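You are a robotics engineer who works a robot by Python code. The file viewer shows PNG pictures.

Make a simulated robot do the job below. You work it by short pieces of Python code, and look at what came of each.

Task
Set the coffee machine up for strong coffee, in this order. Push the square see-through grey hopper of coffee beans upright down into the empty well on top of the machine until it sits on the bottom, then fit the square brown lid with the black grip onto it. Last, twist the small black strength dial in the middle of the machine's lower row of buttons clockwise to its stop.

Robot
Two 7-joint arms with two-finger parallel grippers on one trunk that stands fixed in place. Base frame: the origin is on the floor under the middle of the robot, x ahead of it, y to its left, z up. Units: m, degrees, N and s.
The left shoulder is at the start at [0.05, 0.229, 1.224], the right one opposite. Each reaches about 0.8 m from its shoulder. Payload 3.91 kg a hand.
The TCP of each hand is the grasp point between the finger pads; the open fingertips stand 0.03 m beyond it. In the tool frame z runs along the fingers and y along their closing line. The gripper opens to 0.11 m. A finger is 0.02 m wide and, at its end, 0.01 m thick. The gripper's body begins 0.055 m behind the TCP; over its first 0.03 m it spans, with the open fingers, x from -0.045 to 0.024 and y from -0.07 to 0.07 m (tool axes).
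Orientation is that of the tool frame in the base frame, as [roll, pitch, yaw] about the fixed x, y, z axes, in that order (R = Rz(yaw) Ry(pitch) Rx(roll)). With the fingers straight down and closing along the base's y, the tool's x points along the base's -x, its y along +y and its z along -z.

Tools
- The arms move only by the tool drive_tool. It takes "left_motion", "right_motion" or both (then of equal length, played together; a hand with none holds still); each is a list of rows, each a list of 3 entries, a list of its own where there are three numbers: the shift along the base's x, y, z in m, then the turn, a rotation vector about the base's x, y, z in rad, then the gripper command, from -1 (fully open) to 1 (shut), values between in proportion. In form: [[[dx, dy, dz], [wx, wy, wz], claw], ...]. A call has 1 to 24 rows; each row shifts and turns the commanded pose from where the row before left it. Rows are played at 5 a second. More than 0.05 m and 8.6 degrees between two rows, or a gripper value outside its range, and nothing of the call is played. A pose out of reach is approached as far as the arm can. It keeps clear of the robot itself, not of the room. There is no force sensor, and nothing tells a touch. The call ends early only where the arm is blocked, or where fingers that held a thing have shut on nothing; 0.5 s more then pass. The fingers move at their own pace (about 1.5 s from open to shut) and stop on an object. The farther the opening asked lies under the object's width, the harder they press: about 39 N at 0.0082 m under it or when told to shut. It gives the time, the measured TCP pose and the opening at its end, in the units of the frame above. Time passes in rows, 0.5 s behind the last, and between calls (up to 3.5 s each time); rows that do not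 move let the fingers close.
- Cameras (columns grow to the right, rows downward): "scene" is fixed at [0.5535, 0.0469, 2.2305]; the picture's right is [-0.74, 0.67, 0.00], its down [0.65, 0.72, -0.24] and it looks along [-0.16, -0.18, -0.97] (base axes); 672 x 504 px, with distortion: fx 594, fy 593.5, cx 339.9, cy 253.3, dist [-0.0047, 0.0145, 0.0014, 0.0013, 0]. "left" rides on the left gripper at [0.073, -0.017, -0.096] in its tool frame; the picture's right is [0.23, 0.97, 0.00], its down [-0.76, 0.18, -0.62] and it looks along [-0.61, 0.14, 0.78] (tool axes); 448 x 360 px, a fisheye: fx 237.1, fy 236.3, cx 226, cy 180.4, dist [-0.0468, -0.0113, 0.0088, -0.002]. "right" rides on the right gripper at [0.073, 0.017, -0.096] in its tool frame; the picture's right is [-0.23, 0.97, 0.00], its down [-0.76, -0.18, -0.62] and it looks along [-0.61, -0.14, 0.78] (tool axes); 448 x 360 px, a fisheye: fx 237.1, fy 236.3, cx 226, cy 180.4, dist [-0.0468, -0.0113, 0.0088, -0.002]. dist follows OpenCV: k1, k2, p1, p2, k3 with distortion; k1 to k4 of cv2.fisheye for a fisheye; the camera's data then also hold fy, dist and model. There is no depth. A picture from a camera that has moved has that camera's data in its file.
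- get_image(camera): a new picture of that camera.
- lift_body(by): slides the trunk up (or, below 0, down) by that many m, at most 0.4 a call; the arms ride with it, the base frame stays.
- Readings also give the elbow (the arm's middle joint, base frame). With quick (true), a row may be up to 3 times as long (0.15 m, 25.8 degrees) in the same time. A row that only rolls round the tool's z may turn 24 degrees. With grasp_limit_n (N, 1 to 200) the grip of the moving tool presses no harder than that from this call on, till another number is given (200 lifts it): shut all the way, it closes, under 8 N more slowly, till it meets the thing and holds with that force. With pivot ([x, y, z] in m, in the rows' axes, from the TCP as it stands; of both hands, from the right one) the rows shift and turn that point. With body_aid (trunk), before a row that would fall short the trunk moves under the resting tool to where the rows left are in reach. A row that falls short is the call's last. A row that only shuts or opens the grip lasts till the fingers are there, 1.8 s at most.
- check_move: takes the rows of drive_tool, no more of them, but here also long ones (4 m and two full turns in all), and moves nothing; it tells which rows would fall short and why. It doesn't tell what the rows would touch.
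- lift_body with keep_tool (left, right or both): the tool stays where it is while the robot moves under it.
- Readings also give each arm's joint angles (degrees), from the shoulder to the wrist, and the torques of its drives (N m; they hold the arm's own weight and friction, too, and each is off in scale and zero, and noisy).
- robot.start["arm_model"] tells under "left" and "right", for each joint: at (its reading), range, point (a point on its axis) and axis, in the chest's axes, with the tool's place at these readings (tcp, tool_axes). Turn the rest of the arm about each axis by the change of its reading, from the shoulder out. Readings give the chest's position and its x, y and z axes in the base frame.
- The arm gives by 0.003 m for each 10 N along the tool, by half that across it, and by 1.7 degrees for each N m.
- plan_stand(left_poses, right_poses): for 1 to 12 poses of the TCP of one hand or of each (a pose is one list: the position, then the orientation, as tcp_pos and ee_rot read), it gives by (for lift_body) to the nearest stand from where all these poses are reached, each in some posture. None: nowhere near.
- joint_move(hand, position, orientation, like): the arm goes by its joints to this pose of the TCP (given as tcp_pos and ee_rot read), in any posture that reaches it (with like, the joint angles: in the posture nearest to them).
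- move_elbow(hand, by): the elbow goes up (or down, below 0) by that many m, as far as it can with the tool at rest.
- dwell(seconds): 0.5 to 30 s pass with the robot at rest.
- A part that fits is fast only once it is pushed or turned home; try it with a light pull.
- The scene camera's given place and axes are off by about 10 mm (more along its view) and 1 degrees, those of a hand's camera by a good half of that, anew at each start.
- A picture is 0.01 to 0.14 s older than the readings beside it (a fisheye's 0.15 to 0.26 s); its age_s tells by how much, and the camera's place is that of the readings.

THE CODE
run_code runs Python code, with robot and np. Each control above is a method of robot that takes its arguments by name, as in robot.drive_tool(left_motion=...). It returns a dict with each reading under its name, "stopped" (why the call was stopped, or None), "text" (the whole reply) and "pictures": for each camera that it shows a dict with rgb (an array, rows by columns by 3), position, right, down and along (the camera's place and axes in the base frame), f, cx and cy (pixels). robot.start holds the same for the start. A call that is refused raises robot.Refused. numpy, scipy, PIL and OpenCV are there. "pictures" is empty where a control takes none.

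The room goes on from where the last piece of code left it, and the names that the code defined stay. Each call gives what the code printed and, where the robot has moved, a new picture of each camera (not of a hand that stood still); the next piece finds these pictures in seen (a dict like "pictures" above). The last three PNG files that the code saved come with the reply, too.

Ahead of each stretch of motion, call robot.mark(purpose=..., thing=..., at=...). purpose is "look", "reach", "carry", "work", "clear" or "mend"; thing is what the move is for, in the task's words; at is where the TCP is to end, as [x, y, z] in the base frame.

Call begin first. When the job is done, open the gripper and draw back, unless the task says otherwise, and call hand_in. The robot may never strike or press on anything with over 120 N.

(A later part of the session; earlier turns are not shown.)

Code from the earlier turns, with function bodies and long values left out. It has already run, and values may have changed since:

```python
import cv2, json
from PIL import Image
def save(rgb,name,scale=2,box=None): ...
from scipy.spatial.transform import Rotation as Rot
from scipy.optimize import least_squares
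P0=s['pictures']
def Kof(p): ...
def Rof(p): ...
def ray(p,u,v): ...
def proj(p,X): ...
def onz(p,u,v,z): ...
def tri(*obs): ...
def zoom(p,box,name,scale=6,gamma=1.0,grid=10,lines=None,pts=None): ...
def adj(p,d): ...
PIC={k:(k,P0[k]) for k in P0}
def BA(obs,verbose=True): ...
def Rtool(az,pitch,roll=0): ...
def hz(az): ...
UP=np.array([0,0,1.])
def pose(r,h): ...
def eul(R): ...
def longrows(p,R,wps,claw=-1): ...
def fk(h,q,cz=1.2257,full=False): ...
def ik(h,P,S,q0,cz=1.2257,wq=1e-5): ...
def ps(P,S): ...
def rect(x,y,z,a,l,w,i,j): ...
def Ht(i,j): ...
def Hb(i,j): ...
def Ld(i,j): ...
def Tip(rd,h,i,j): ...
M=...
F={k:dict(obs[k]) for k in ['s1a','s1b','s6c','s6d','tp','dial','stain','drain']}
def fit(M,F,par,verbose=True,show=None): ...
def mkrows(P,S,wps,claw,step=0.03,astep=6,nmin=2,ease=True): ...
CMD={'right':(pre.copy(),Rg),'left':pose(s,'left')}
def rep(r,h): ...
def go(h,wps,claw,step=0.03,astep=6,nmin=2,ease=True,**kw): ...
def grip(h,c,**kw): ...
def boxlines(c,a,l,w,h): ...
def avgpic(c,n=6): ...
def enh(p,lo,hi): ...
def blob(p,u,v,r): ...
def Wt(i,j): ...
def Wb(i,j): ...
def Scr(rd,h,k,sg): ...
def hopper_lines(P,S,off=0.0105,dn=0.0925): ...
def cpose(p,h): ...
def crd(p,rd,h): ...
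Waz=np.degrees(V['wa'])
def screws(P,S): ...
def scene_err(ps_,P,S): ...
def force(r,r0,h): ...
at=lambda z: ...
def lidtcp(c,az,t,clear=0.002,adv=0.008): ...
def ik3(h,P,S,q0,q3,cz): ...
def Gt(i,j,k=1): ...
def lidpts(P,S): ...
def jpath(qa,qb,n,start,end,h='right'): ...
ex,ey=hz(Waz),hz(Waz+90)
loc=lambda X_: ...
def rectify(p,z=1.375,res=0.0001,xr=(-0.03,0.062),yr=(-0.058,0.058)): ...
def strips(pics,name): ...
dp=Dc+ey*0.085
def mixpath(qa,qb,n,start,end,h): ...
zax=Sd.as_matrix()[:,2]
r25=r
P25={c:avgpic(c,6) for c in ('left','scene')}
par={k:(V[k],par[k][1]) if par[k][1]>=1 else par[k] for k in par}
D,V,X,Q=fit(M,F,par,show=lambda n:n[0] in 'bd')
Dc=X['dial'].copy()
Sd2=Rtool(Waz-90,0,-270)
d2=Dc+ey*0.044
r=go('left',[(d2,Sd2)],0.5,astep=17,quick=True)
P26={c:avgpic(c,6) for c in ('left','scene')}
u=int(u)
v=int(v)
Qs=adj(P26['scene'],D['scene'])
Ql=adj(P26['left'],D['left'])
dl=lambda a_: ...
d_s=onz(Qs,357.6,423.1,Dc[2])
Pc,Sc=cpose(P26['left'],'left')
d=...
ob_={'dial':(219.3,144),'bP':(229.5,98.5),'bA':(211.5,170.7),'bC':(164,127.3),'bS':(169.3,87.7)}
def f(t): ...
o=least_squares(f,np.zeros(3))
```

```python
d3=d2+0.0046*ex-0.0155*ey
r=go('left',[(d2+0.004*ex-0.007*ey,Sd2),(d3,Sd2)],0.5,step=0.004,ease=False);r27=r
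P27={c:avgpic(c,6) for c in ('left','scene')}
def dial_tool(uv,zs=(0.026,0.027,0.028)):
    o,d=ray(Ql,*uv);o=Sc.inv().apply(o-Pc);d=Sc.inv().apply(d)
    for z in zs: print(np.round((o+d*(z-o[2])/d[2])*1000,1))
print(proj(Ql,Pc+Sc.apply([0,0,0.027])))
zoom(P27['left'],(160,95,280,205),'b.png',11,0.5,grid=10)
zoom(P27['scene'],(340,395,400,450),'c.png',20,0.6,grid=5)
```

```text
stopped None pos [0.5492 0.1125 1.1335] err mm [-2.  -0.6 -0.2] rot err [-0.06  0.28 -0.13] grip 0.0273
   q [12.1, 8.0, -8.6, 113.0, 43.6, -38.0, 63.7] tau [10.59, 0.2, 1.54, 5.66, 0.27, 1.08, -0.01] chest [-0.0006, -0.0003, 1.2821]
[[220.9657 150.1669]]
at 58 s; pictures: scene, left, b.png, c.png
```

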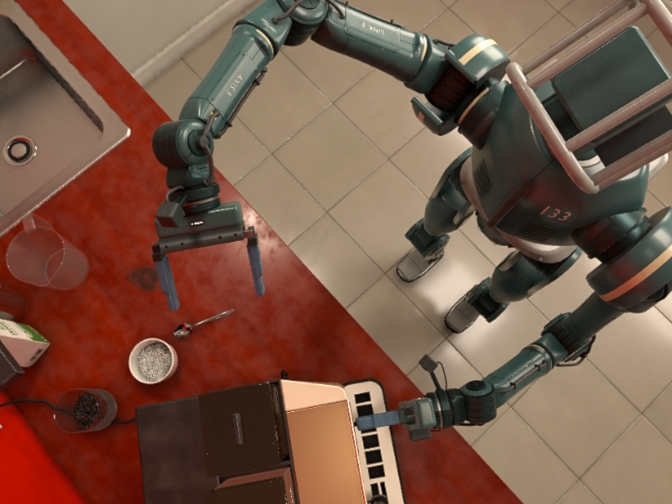

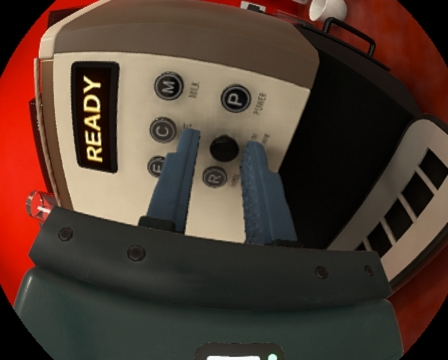

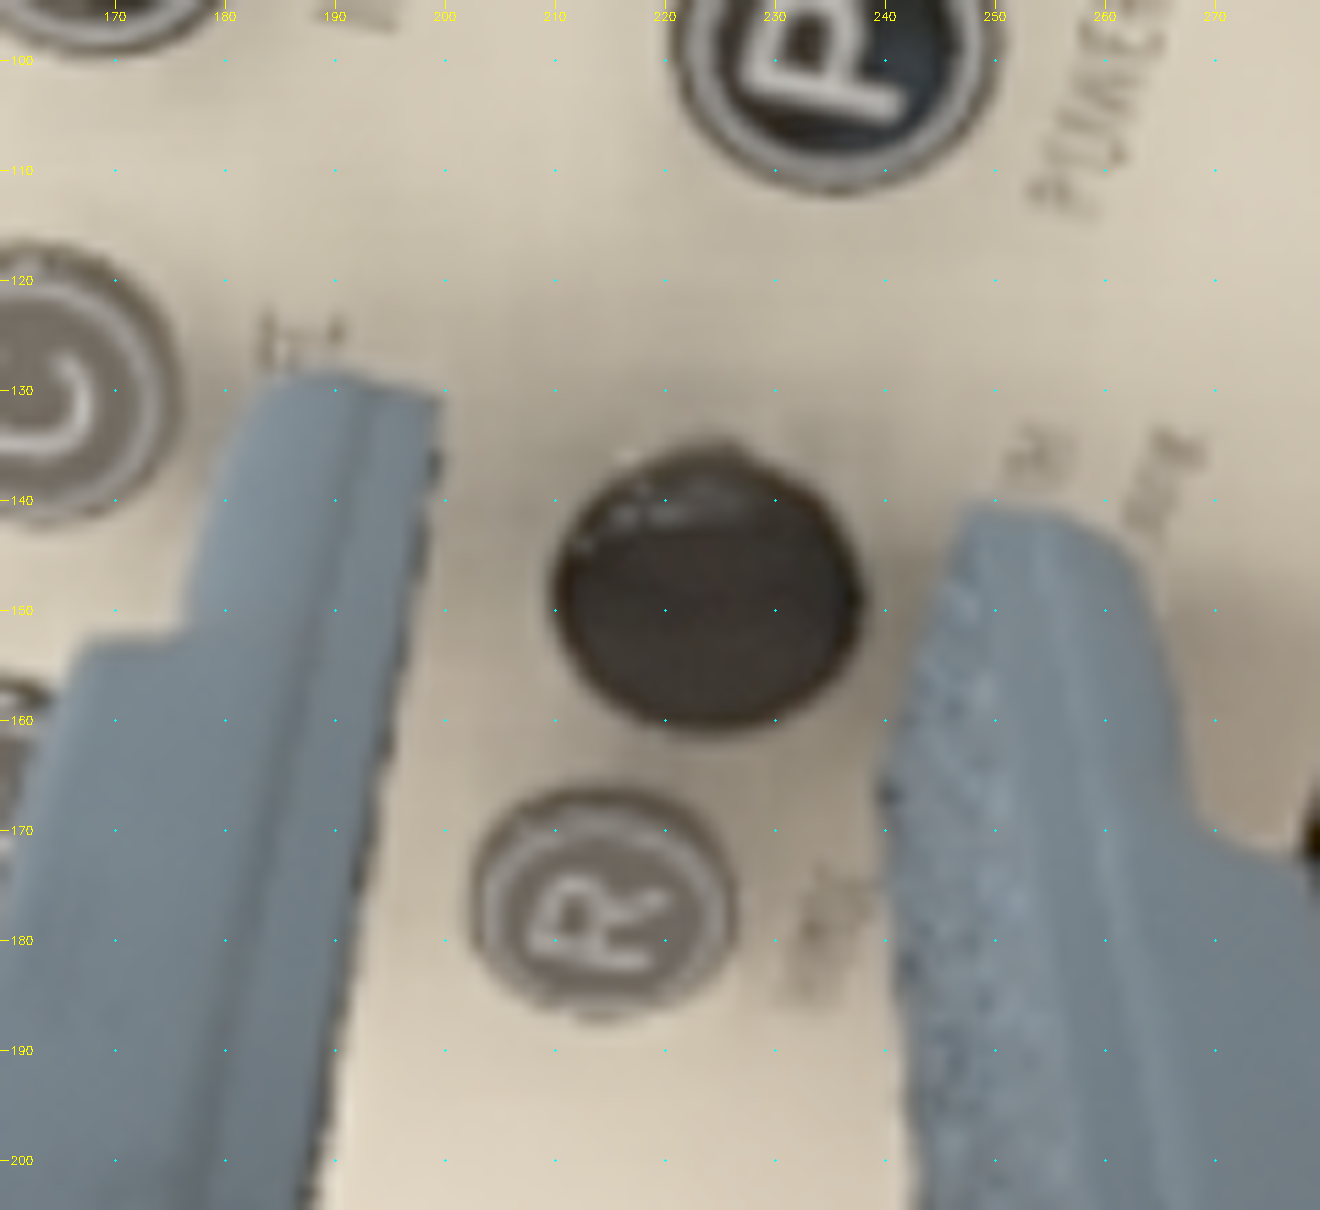

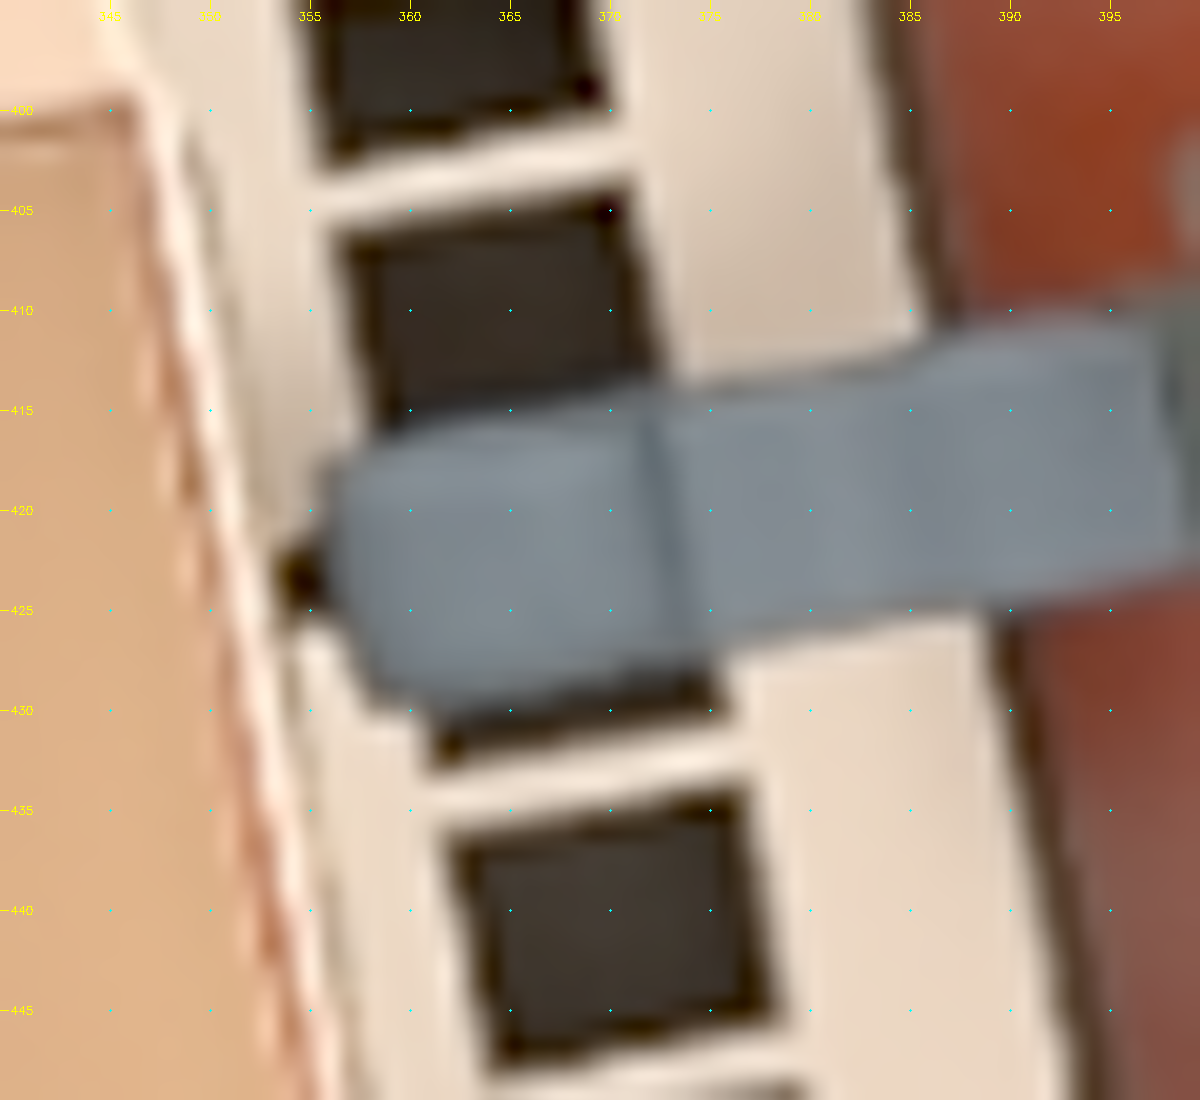

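```python
dial_tool((223.8,148.5))
d4=d3-UP*0.0014-0.0004*ex-0.0003*ey
r=robot.drive_tool(left_motion=[[(d4-d3).tolist(),[0,0,0],0.5],[[0,0,0],[0,0,0],1]],grasp_limit_n=22);CMD['left']=(d4,Sd2);rep(r,'left');r28=r
print(robot.get_image(camera='left')['text'])
P28={c:avgpic(c,4) for c in ('left',)}
zoom(P28['left'],(160,95,280,205),'a.png',9,0.5,grid=10)
turned=0
def twist(deg,per=12):
    global turned
    n=int(np.ceil(abs(deg)/per));rv=zax*np.radians(deg/n)
    r=robot.drive_tool(left_motion=[[[0,0,0],rv.tolist(),1]]*n);turned+=deg
    CMD['left']=(CMD['left'][0],Rot.from_rotvec(zax*np.radians(deg))*CMD['left'][1]);print('turned',turned);rep(r,'left')
    print('   roll lag',np.degrees((pose(r,'left')[1]*CMD['left'][1].inv()).as_rotvec()@zax));return r
if 0.011<r['left_grip_width']<0.022:
    robot.mark(purpose='work',thing='strength dial',at=d4.tolist())
    r=twist(60)
    P29={c:avgpic(c,4) for c in ('left','scene')}
    zoom(P29['left'],(160,95,280,205),'b.png',9,0.5,grid=10)
    zoom(P29['scene'],(340,395,400,450),'c.png',14,0.6,grid=5)
```

```text
[ 2.1  1.2 26. ]
[ 1.5  1.4 27. ]
[ 0.9  1.5 28. ]
stopped None pos [0.5496 0.1115 1.1323] err mm [-1.6 -1.1  0. ] rot err [-0.12  0.19 -0.13] grip 0.0174
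   q [12.0, 8.1, -8.7, 112.8, 43.8, -37.6, 63.5] tau [10.49, 0.12, 1.71, 5.72, 0.32, 0.89, 0.03] chest [-0.0006, -0.0002, 1.2821]
taken
turned 60
stopped None pos [0.5494 0.1113 1.1327] err mm [-1.8 -1.3  0.4] rot err [ 0.01 -0.18 -0.19] grip 0.0174
   q [17.3, 25.9, -23.3, 112.7, 31.2, -25.4, 32.2] tau [10.5, 3.29, 3.92, 3.99, -0.23, 0.53, -0.14] chest [-0.0009, -0.0004, 1.2821]
   roll lag 0.10009261946584262
at 60 s; pictures: scene, left, a.png, b.png, c.png
```

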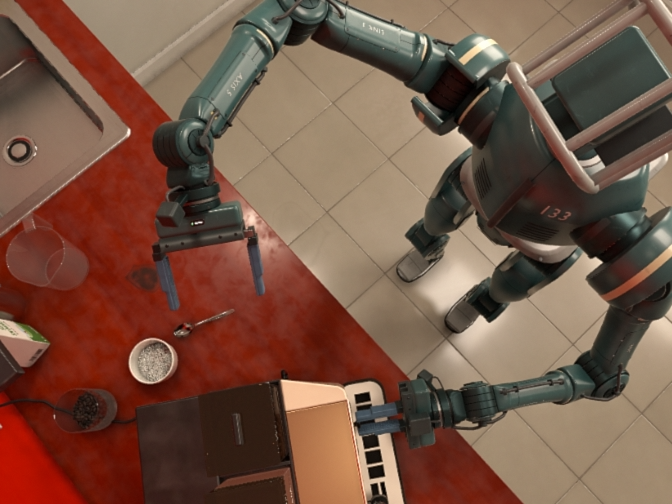

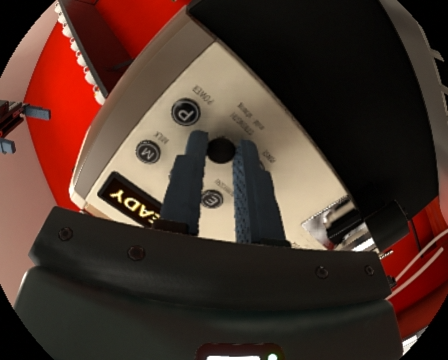

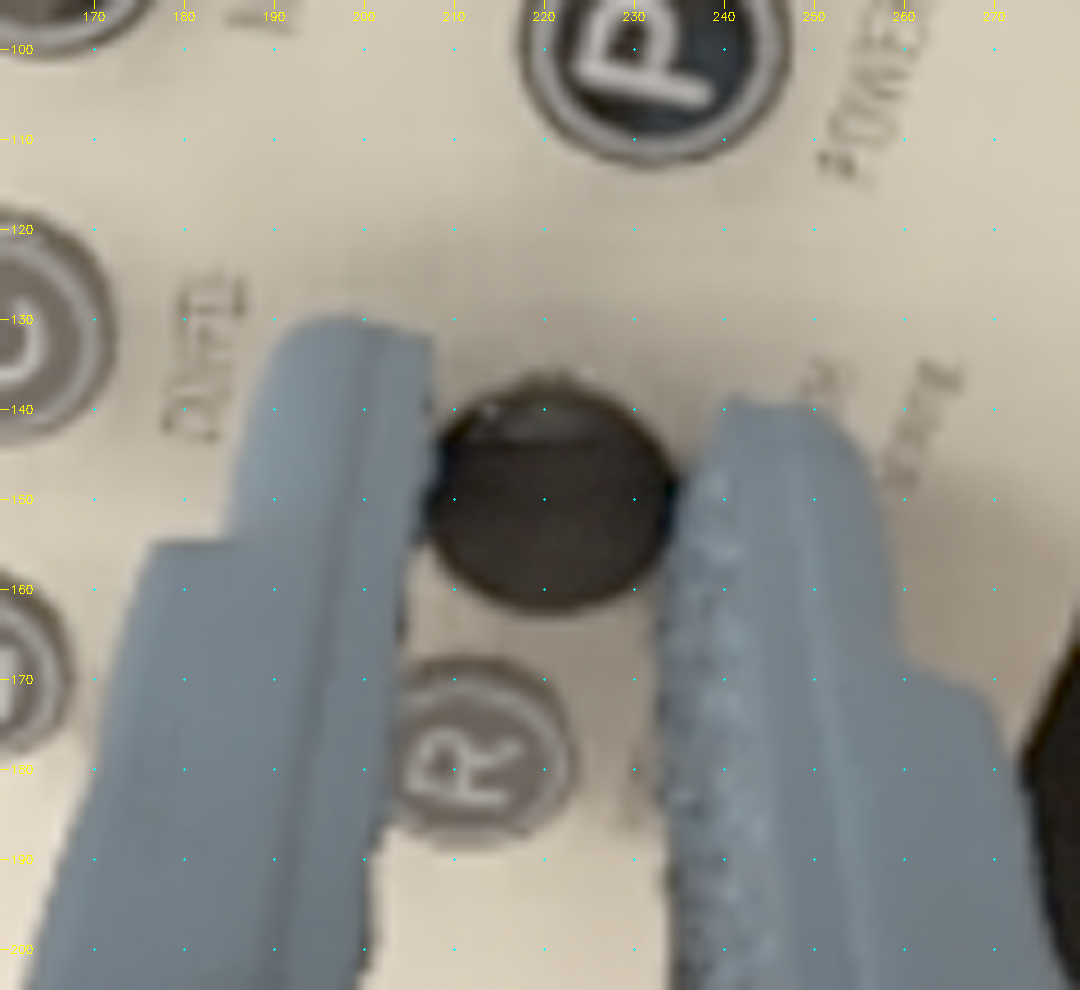

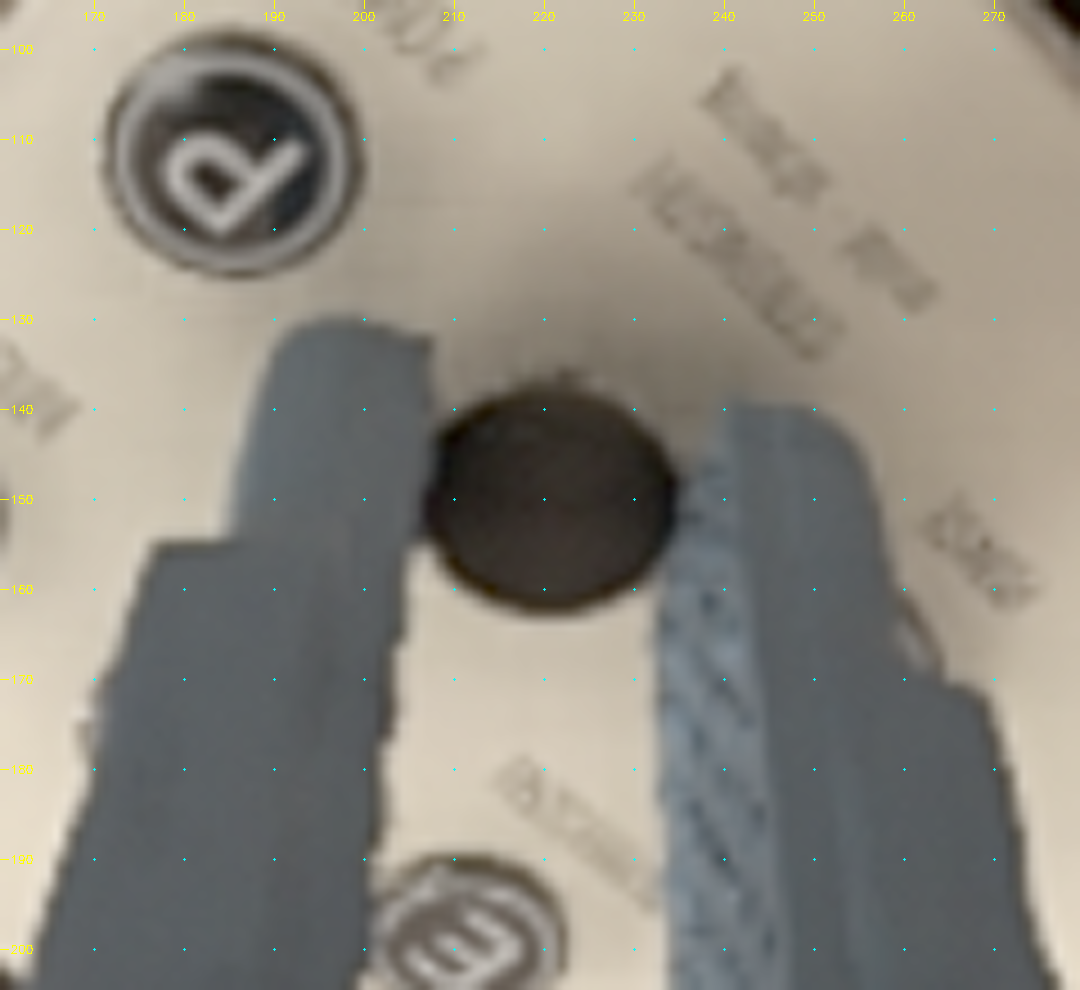

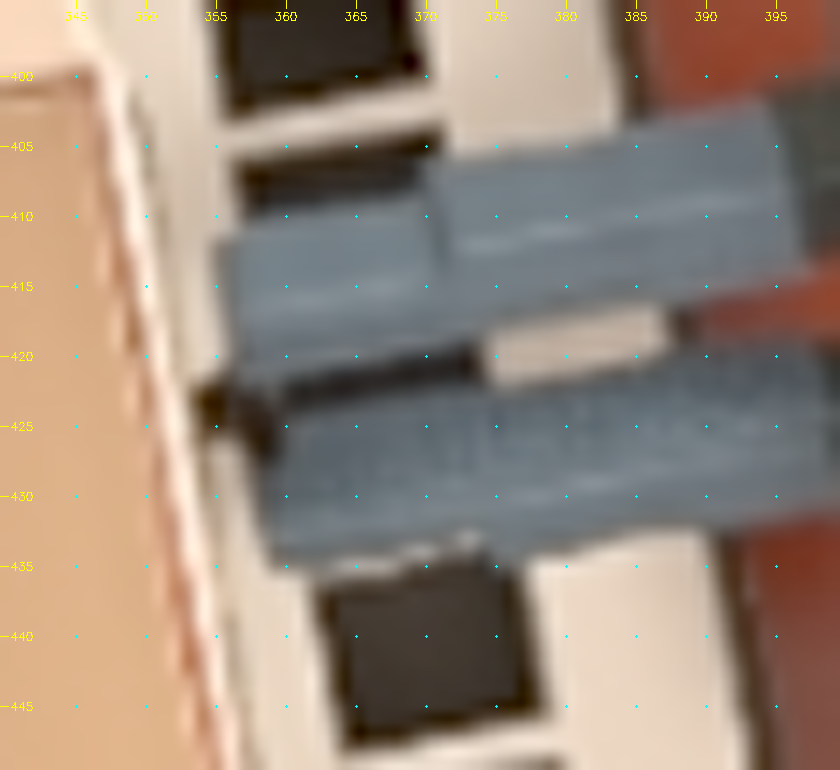

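```python
r=twist(60)
P30={c:avgpic(c,4) for c in ('left','scene')}
zoom(P30['left'],(160,95,280,205),'b.png',9,0.5,grid=10)
zoom(P30['scene'],(340,395,400,450),'c.png',14,0.6,grid=5)
```

```text
turned 120
stopped None pos [0.5492 0.1124 1.1306] err mm [-2.  -0.2 -1.7] rot err [-0.16 -0.07 -0.07] grip 0.0173
   q [24.7, 37.1, -36.4, 112.7, 9.1, -20.6, 5.4] tau [11.43, 3.61, 5.04, 4.76, -0.33, 0.79, -0.14] chest [-0.0007, -0.0003, 1.2821]
   roll lag -0.10042917846273881
at 62 s; pictures: scene, left, b.png, c.png
```

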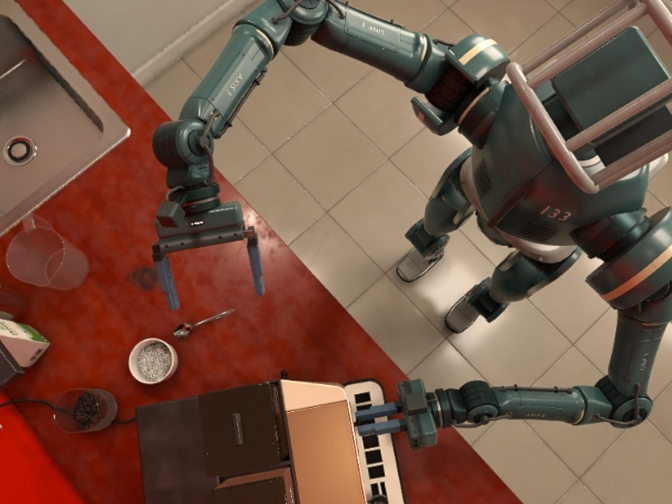

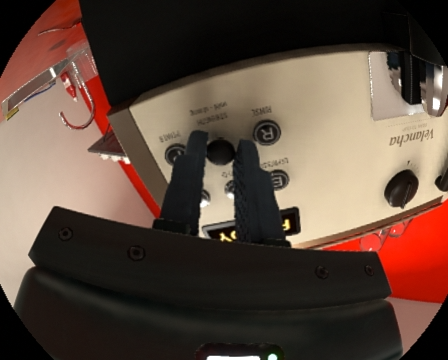

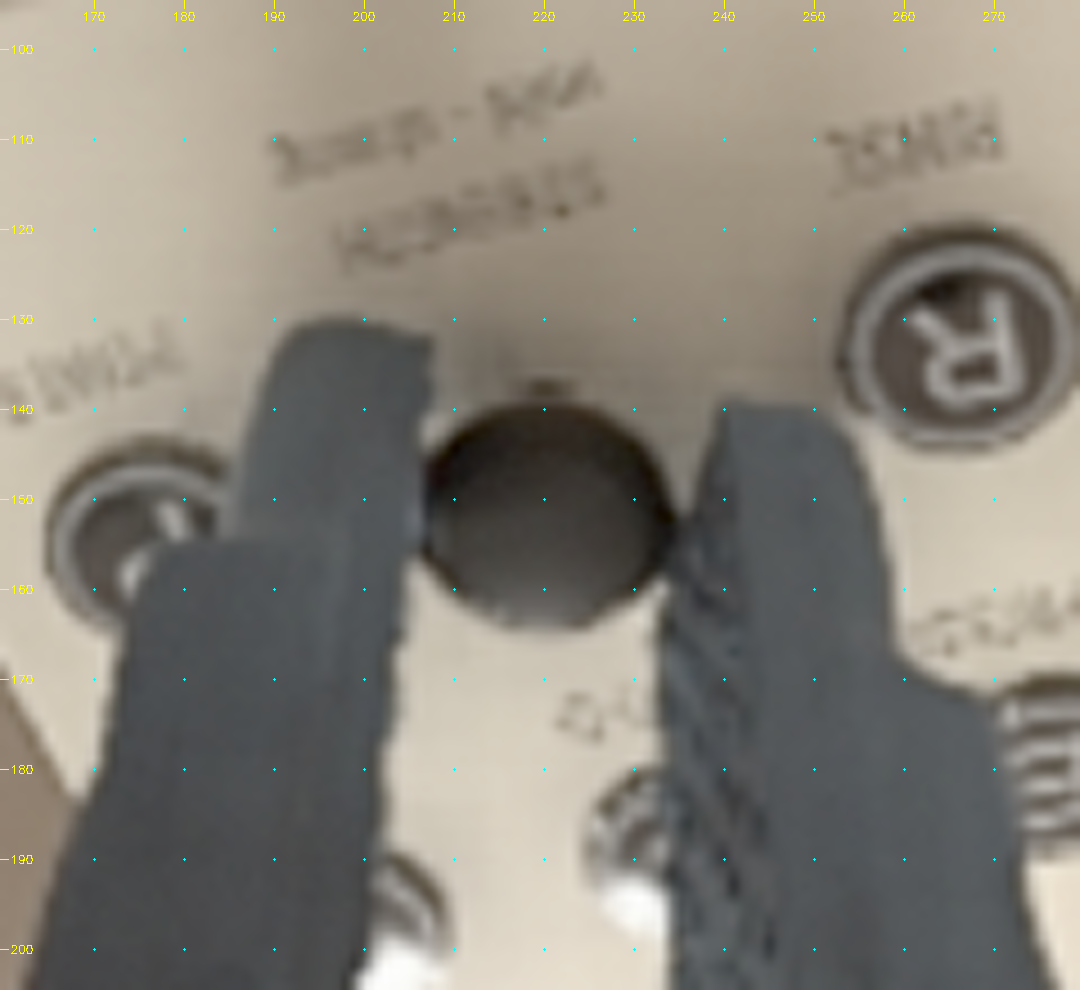

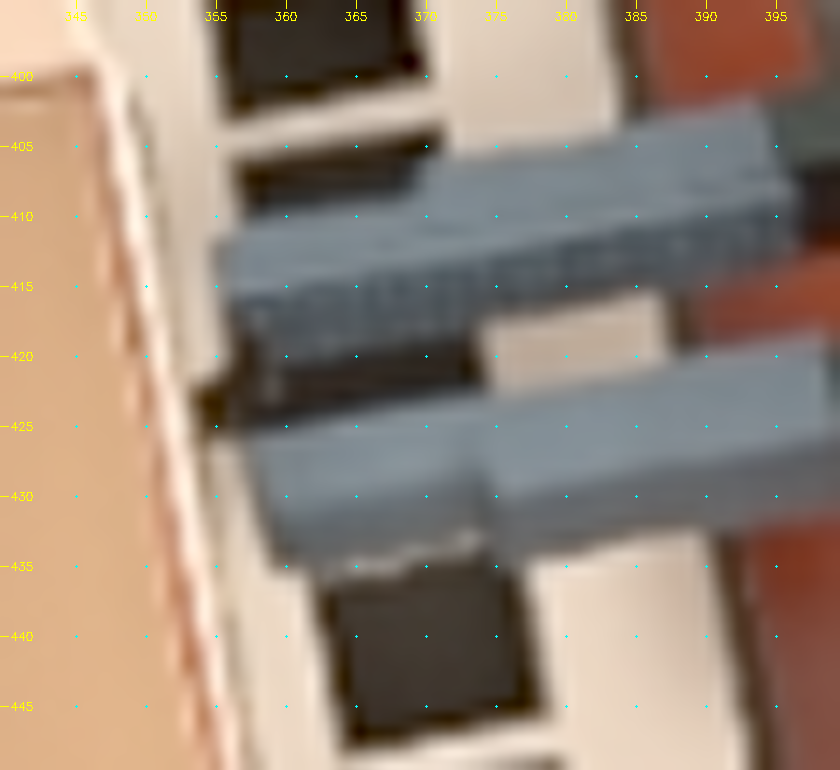

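```python
r=twist(60)
P31={c:avgpic(c,4) for c in ('left','scene')}
zoom(P31['left'],(160,95,280,205),'b.png',9,0.5,grid=10)
zoom(P31['scene'],(340,395,400,450),'c.png',14,0.6,grid=5)
```

```text
turned 180
stopped None pos [0.5499 0.1138 1.1324] err mm [-1.3  1.2  0.1] rot err [-0.05 -0.08 -0.23] grip 0.0173
   q [34.9, 45.3, -50.7, 112.7, -13.3, -21.0, -22.9] tau [11.14, 3.65, 4.79, 3.28, -0.32, 0.44, -0.24] chest [-0.0006, -0.0001, 1.2821]
   roll lag -0.00019976714124184277
at 63 s; pictures: scene, left, b.png, c.png
```

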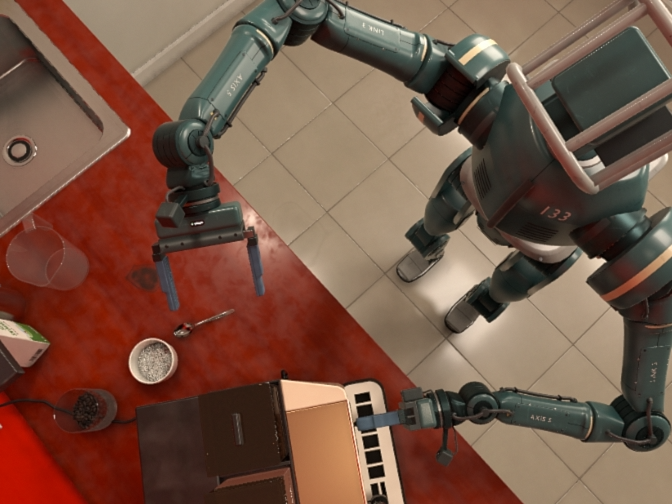

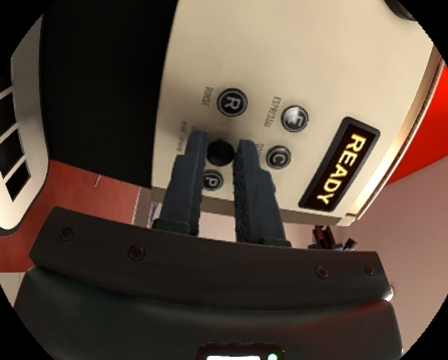

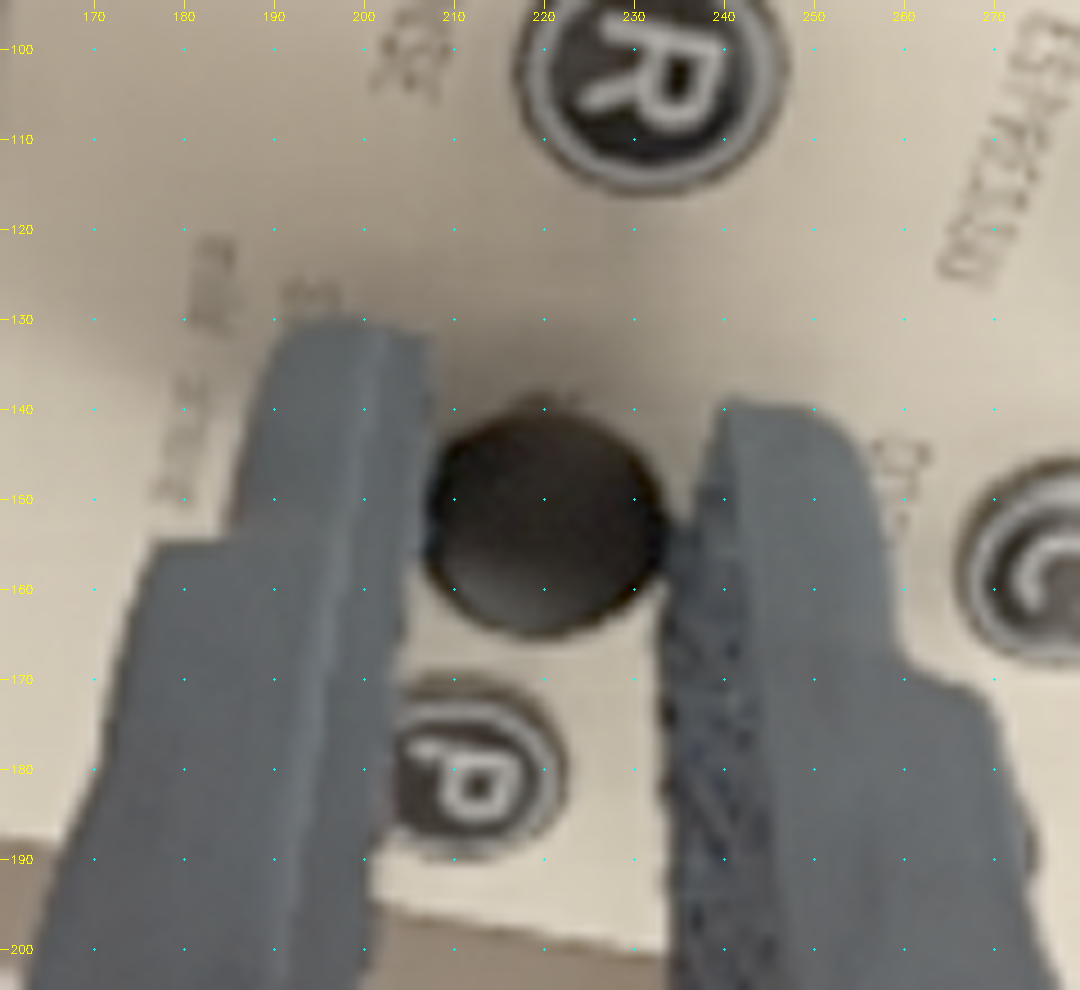

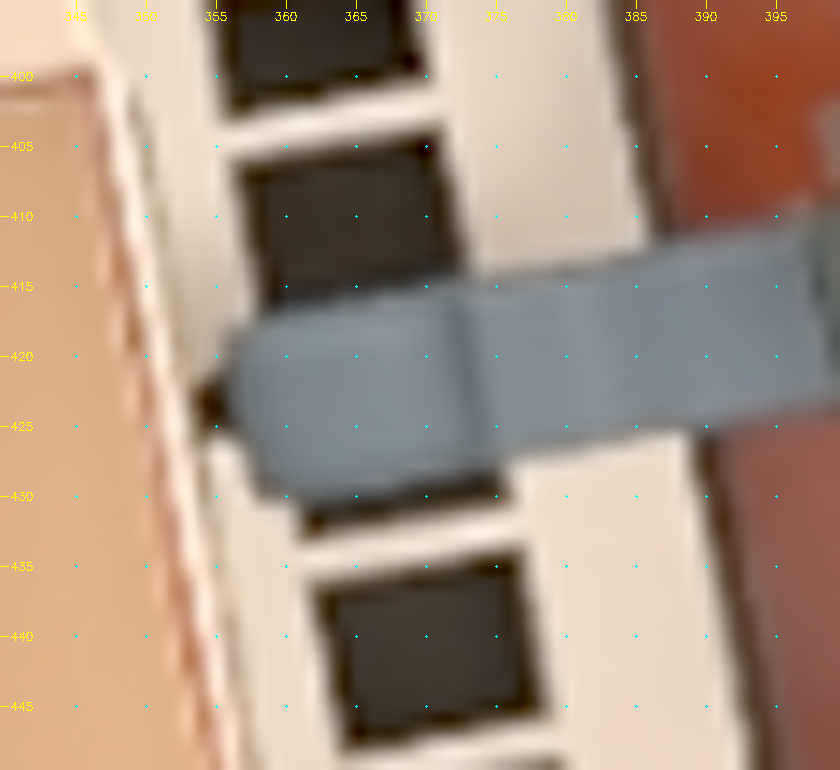

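```python
def twist(deg,per=12,**kw):
    global turned
    n=int(np.ceil(abs(deg)/per));rv=zax*np.radians(deg/n)
    r=robot.drive_tool(left_motion=[[[0,0,0],rv.tolist(),1]]*n,**kw);turned+=deg
    CMD['left']=(CMD['left'][0],Rot.from_rotvec(zax*np.radians(deg))*CMD['left'][1]);print('turned',turned);rep(r,'left')
    print('   roll lag',np.degrees((pose(r,'left')[1]*CMD['left'][1].inv()).as_rotvec()@zax));return r
r=twist(45,grasp_limit_n=39)
P32={c:avgpic(c,4) for c in ('left','scene')}
zoom(P32['left'],(160,95,280,205),'b.png',9,0.5,grid=10)
zoom(P32['scene'],(340,395,400,450),'c.png',14,0.6,grid=5)
```

```text
turned 225
stopped None pos [0.5484 0.1104 1.1316] err mm [-2.8 -2.2 -0.7] rot err [-0.21  0.05 -0.1 ] grip 0.0174
   q [44.8, 49.5, -63.8, 112.8, -27.0, -24.1, -47.5] tau [10.85, 4.41, 5.54, 2.22, -0.35, -0.01, -0.32] chest [-0.0009, -0.0003, 1.2821]
   roll lag -0.2000178297584797
at 64 s; pictures: scene, left, b.png, c.png
```

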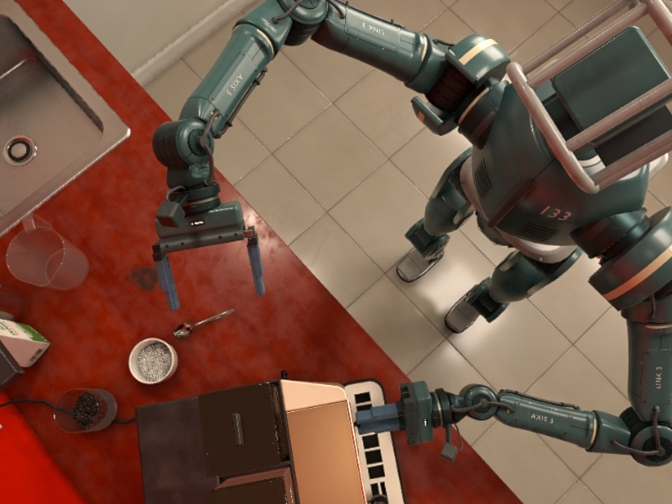

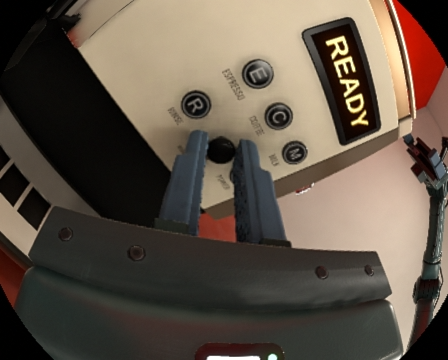

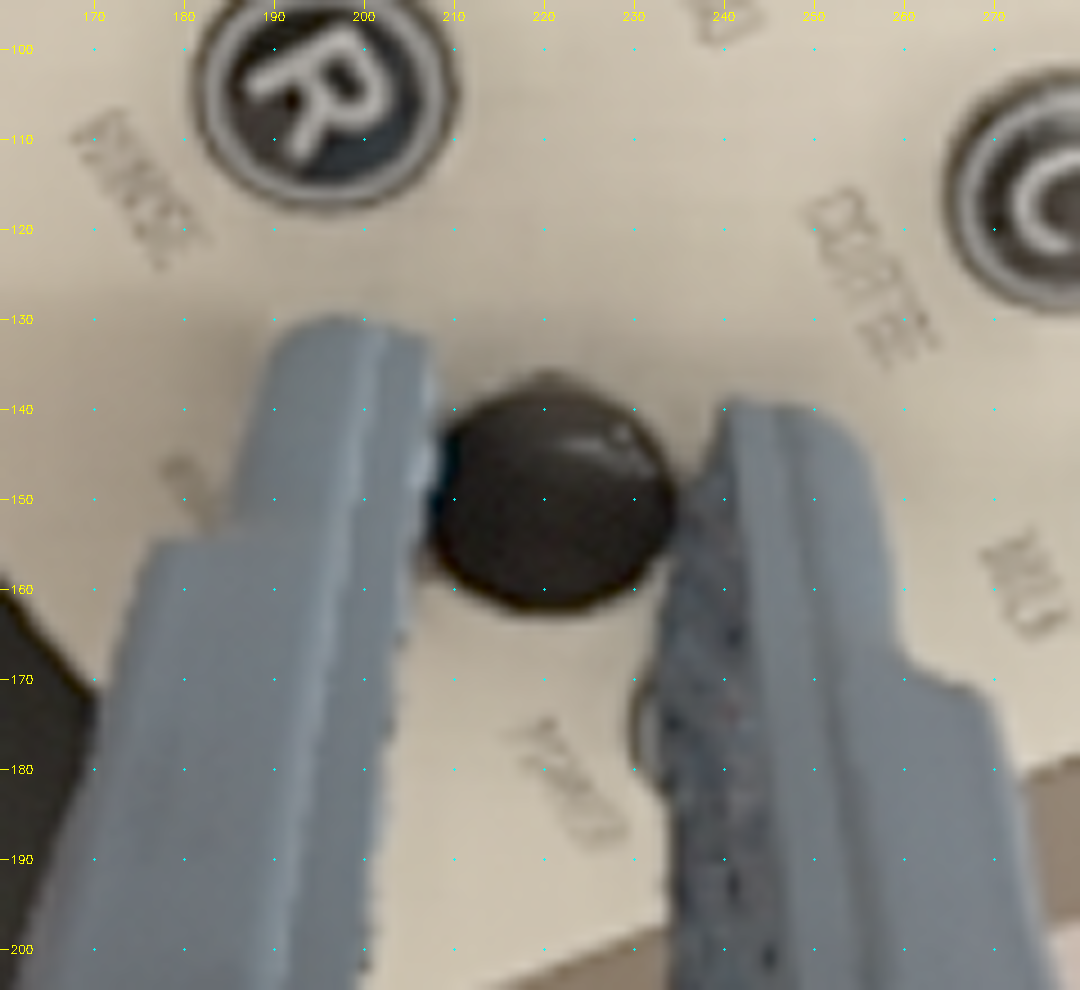

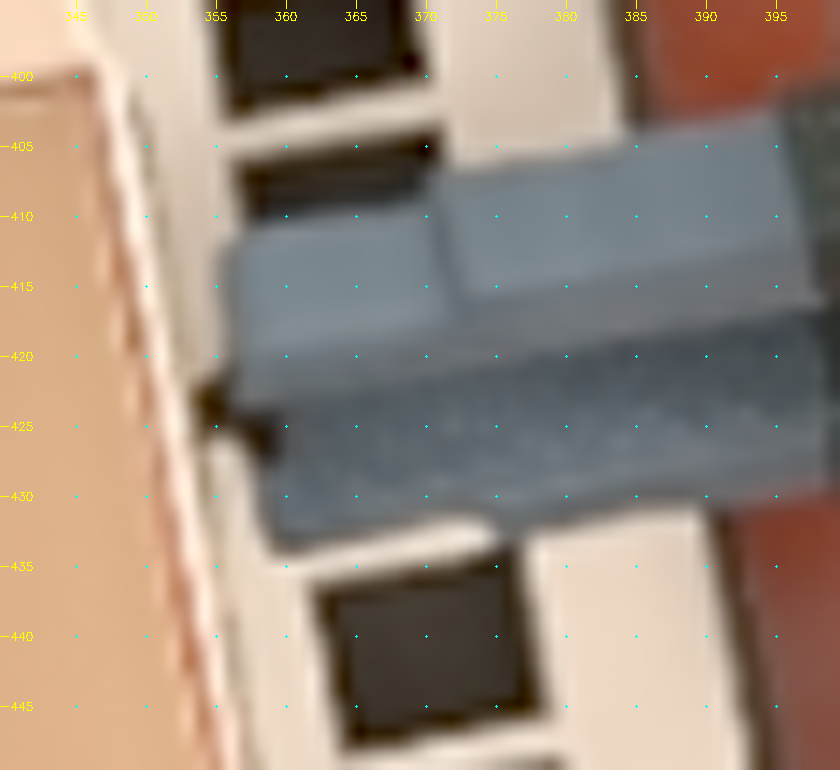

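```python
r=twist(80,per=14)
P33={c:avgpic(c,4) for c in ('left','scene')}
zoom(P33['left'],(160,95,280,205),'b.png',9,0.5,grid=10)
ims=[]
for Pk in (P27,P28,P29,P30,P31,P32,P33):
    a_=np.asarray(Pk['left']['rgb'],np.float32)[130:170,201:241]
    ims.append(cv2.resize((np.clip(a_/60,0,1)**0.6*255).astype(np.uint8),None,fx=9,fy=9,interpolation=cv2.INTER_CUBIC))
ims.append(ims[0]*0)
Image.fromarray(np.vstack([np.hstack(ims[:4]),np.hstack(ims[4:])])).save('a.png')
```

```text
turned 305
stopped None pos [0.5503 0.1119 1.1303] err mm [-0.9 -0.7 -2. ] rot err [-0.22  0.21  0.19] grip 0.0175
   q [66.5, 52.7, -90.6, 112.9, -40.2, -32.7, -102.1] tau [14.21, 2.19, 7.31, 2.18, -0.74, -0.82, -0.31] chest [-0.0005, -0.0003, 1.282]
   roll lag -0.3001343752969193
at 66 s; pictures: scene, left, b.png, a.png
```

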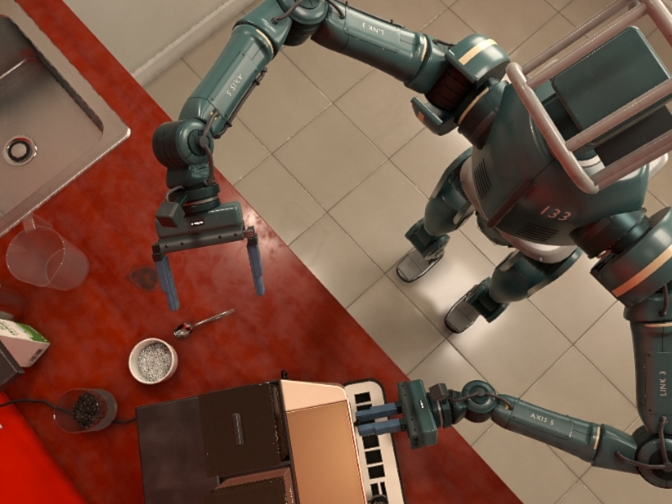

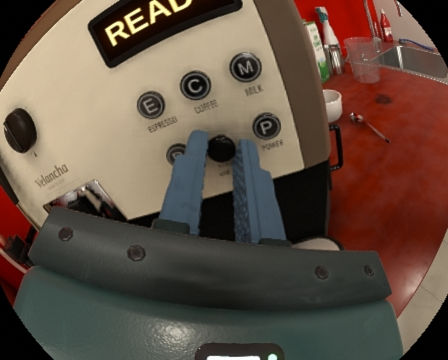

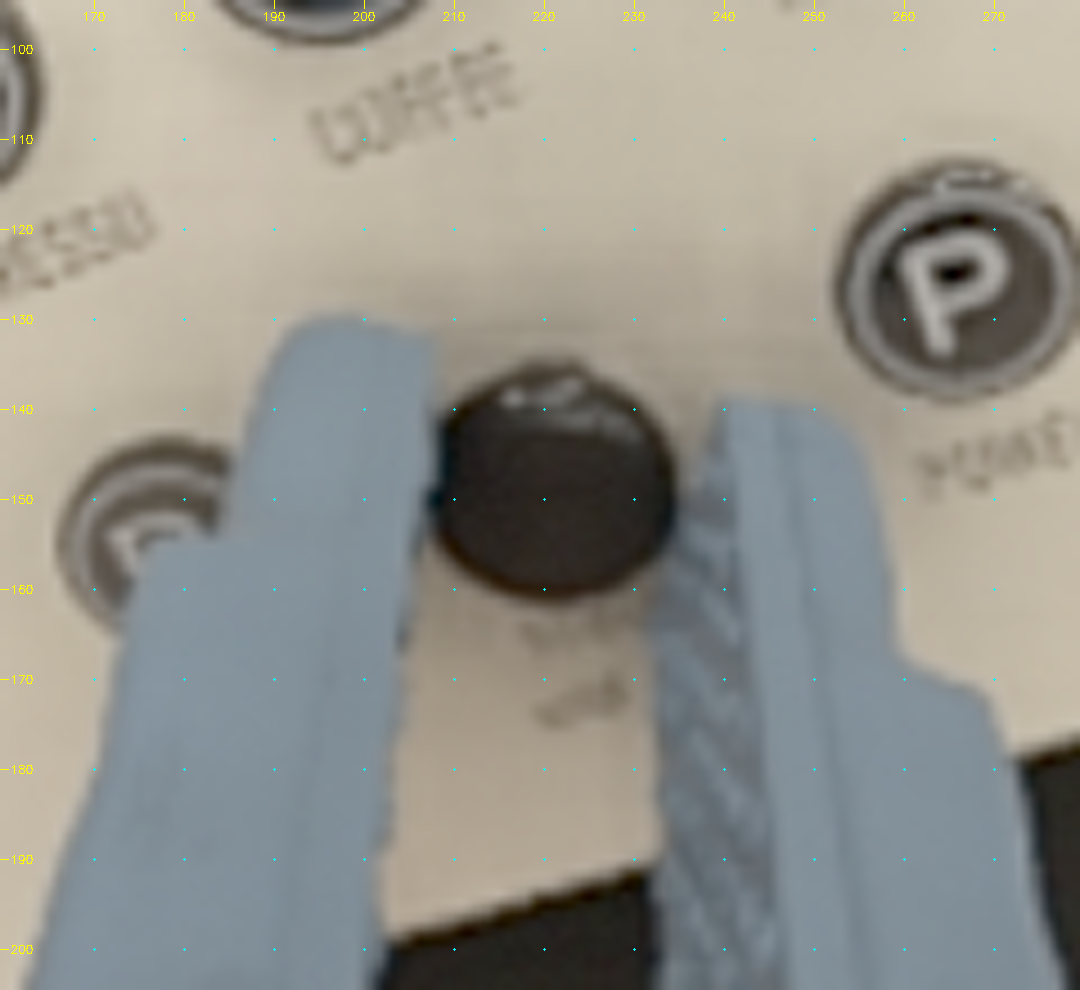

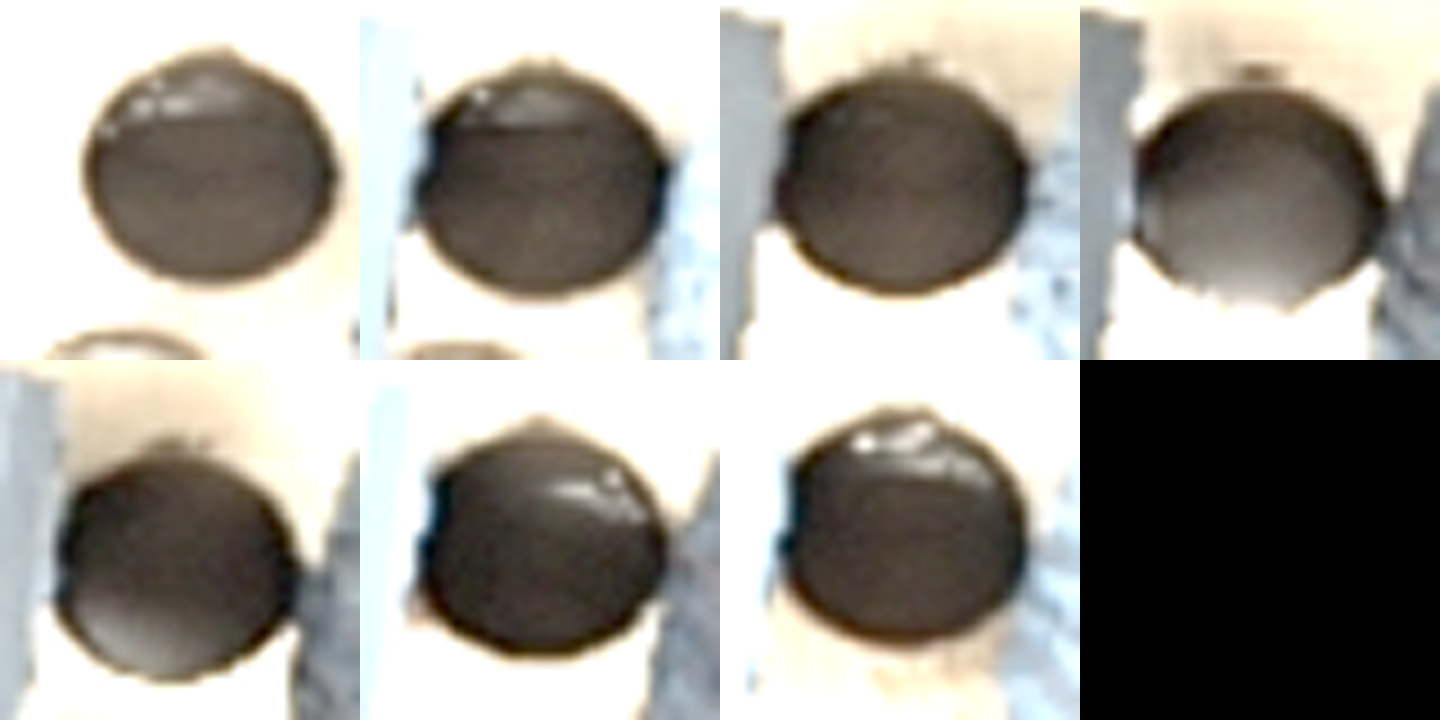

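```python
P,S=CMD['left'];end=P+ey*0.11
robot.mark(purpose='clear',thing='strength dial',at=end.tolist())
rows=[[[0,0,0],[0,0,0],0.5]]+mkrows(P,S,[(end,S)],lambda u:0.5 if u<0.55 else -1,step=0.028)
print(robot.check_move(left_motion=rows)['text'])
r=robot.drive_tool(left_motion=rows);CMD['left']=(end,S);rep(r,'left')
PF={c:avgpic(c,5) for c in ('left','scene','right')}
a_=np.asarray(P0['scene']['rgb'],np.float32);b_=PF['scene']['rgb']
save(np.hstack([b_,np.clip(np.abs(a_-b_)*3,0,255)]),'a.png',1.2)
save(PF['left']['rgb'],'b.png',3)
zoom(PF['right'],(130,0,300,140),'c.png',7,0.5,grid=0)
```

```text
every row is in reach
stopped None pos [0.4551 0.1708 1.13  ] err mm [-3.  -0.4 -2.3] rot err [ 0.12 -0.    0.09] grip 0.1043
   q [58.2, 71.7, -89.9, 130.9, -51.9, -34.3, -96.9] tau [8.94, 4.27, 5.9, 2.57, -0.54, -0.26, 0.04] chest [-0.0006, -0.0002, 1.2821]
at 68 s; pictures: scene, left, a.png, b.png, c.png
```

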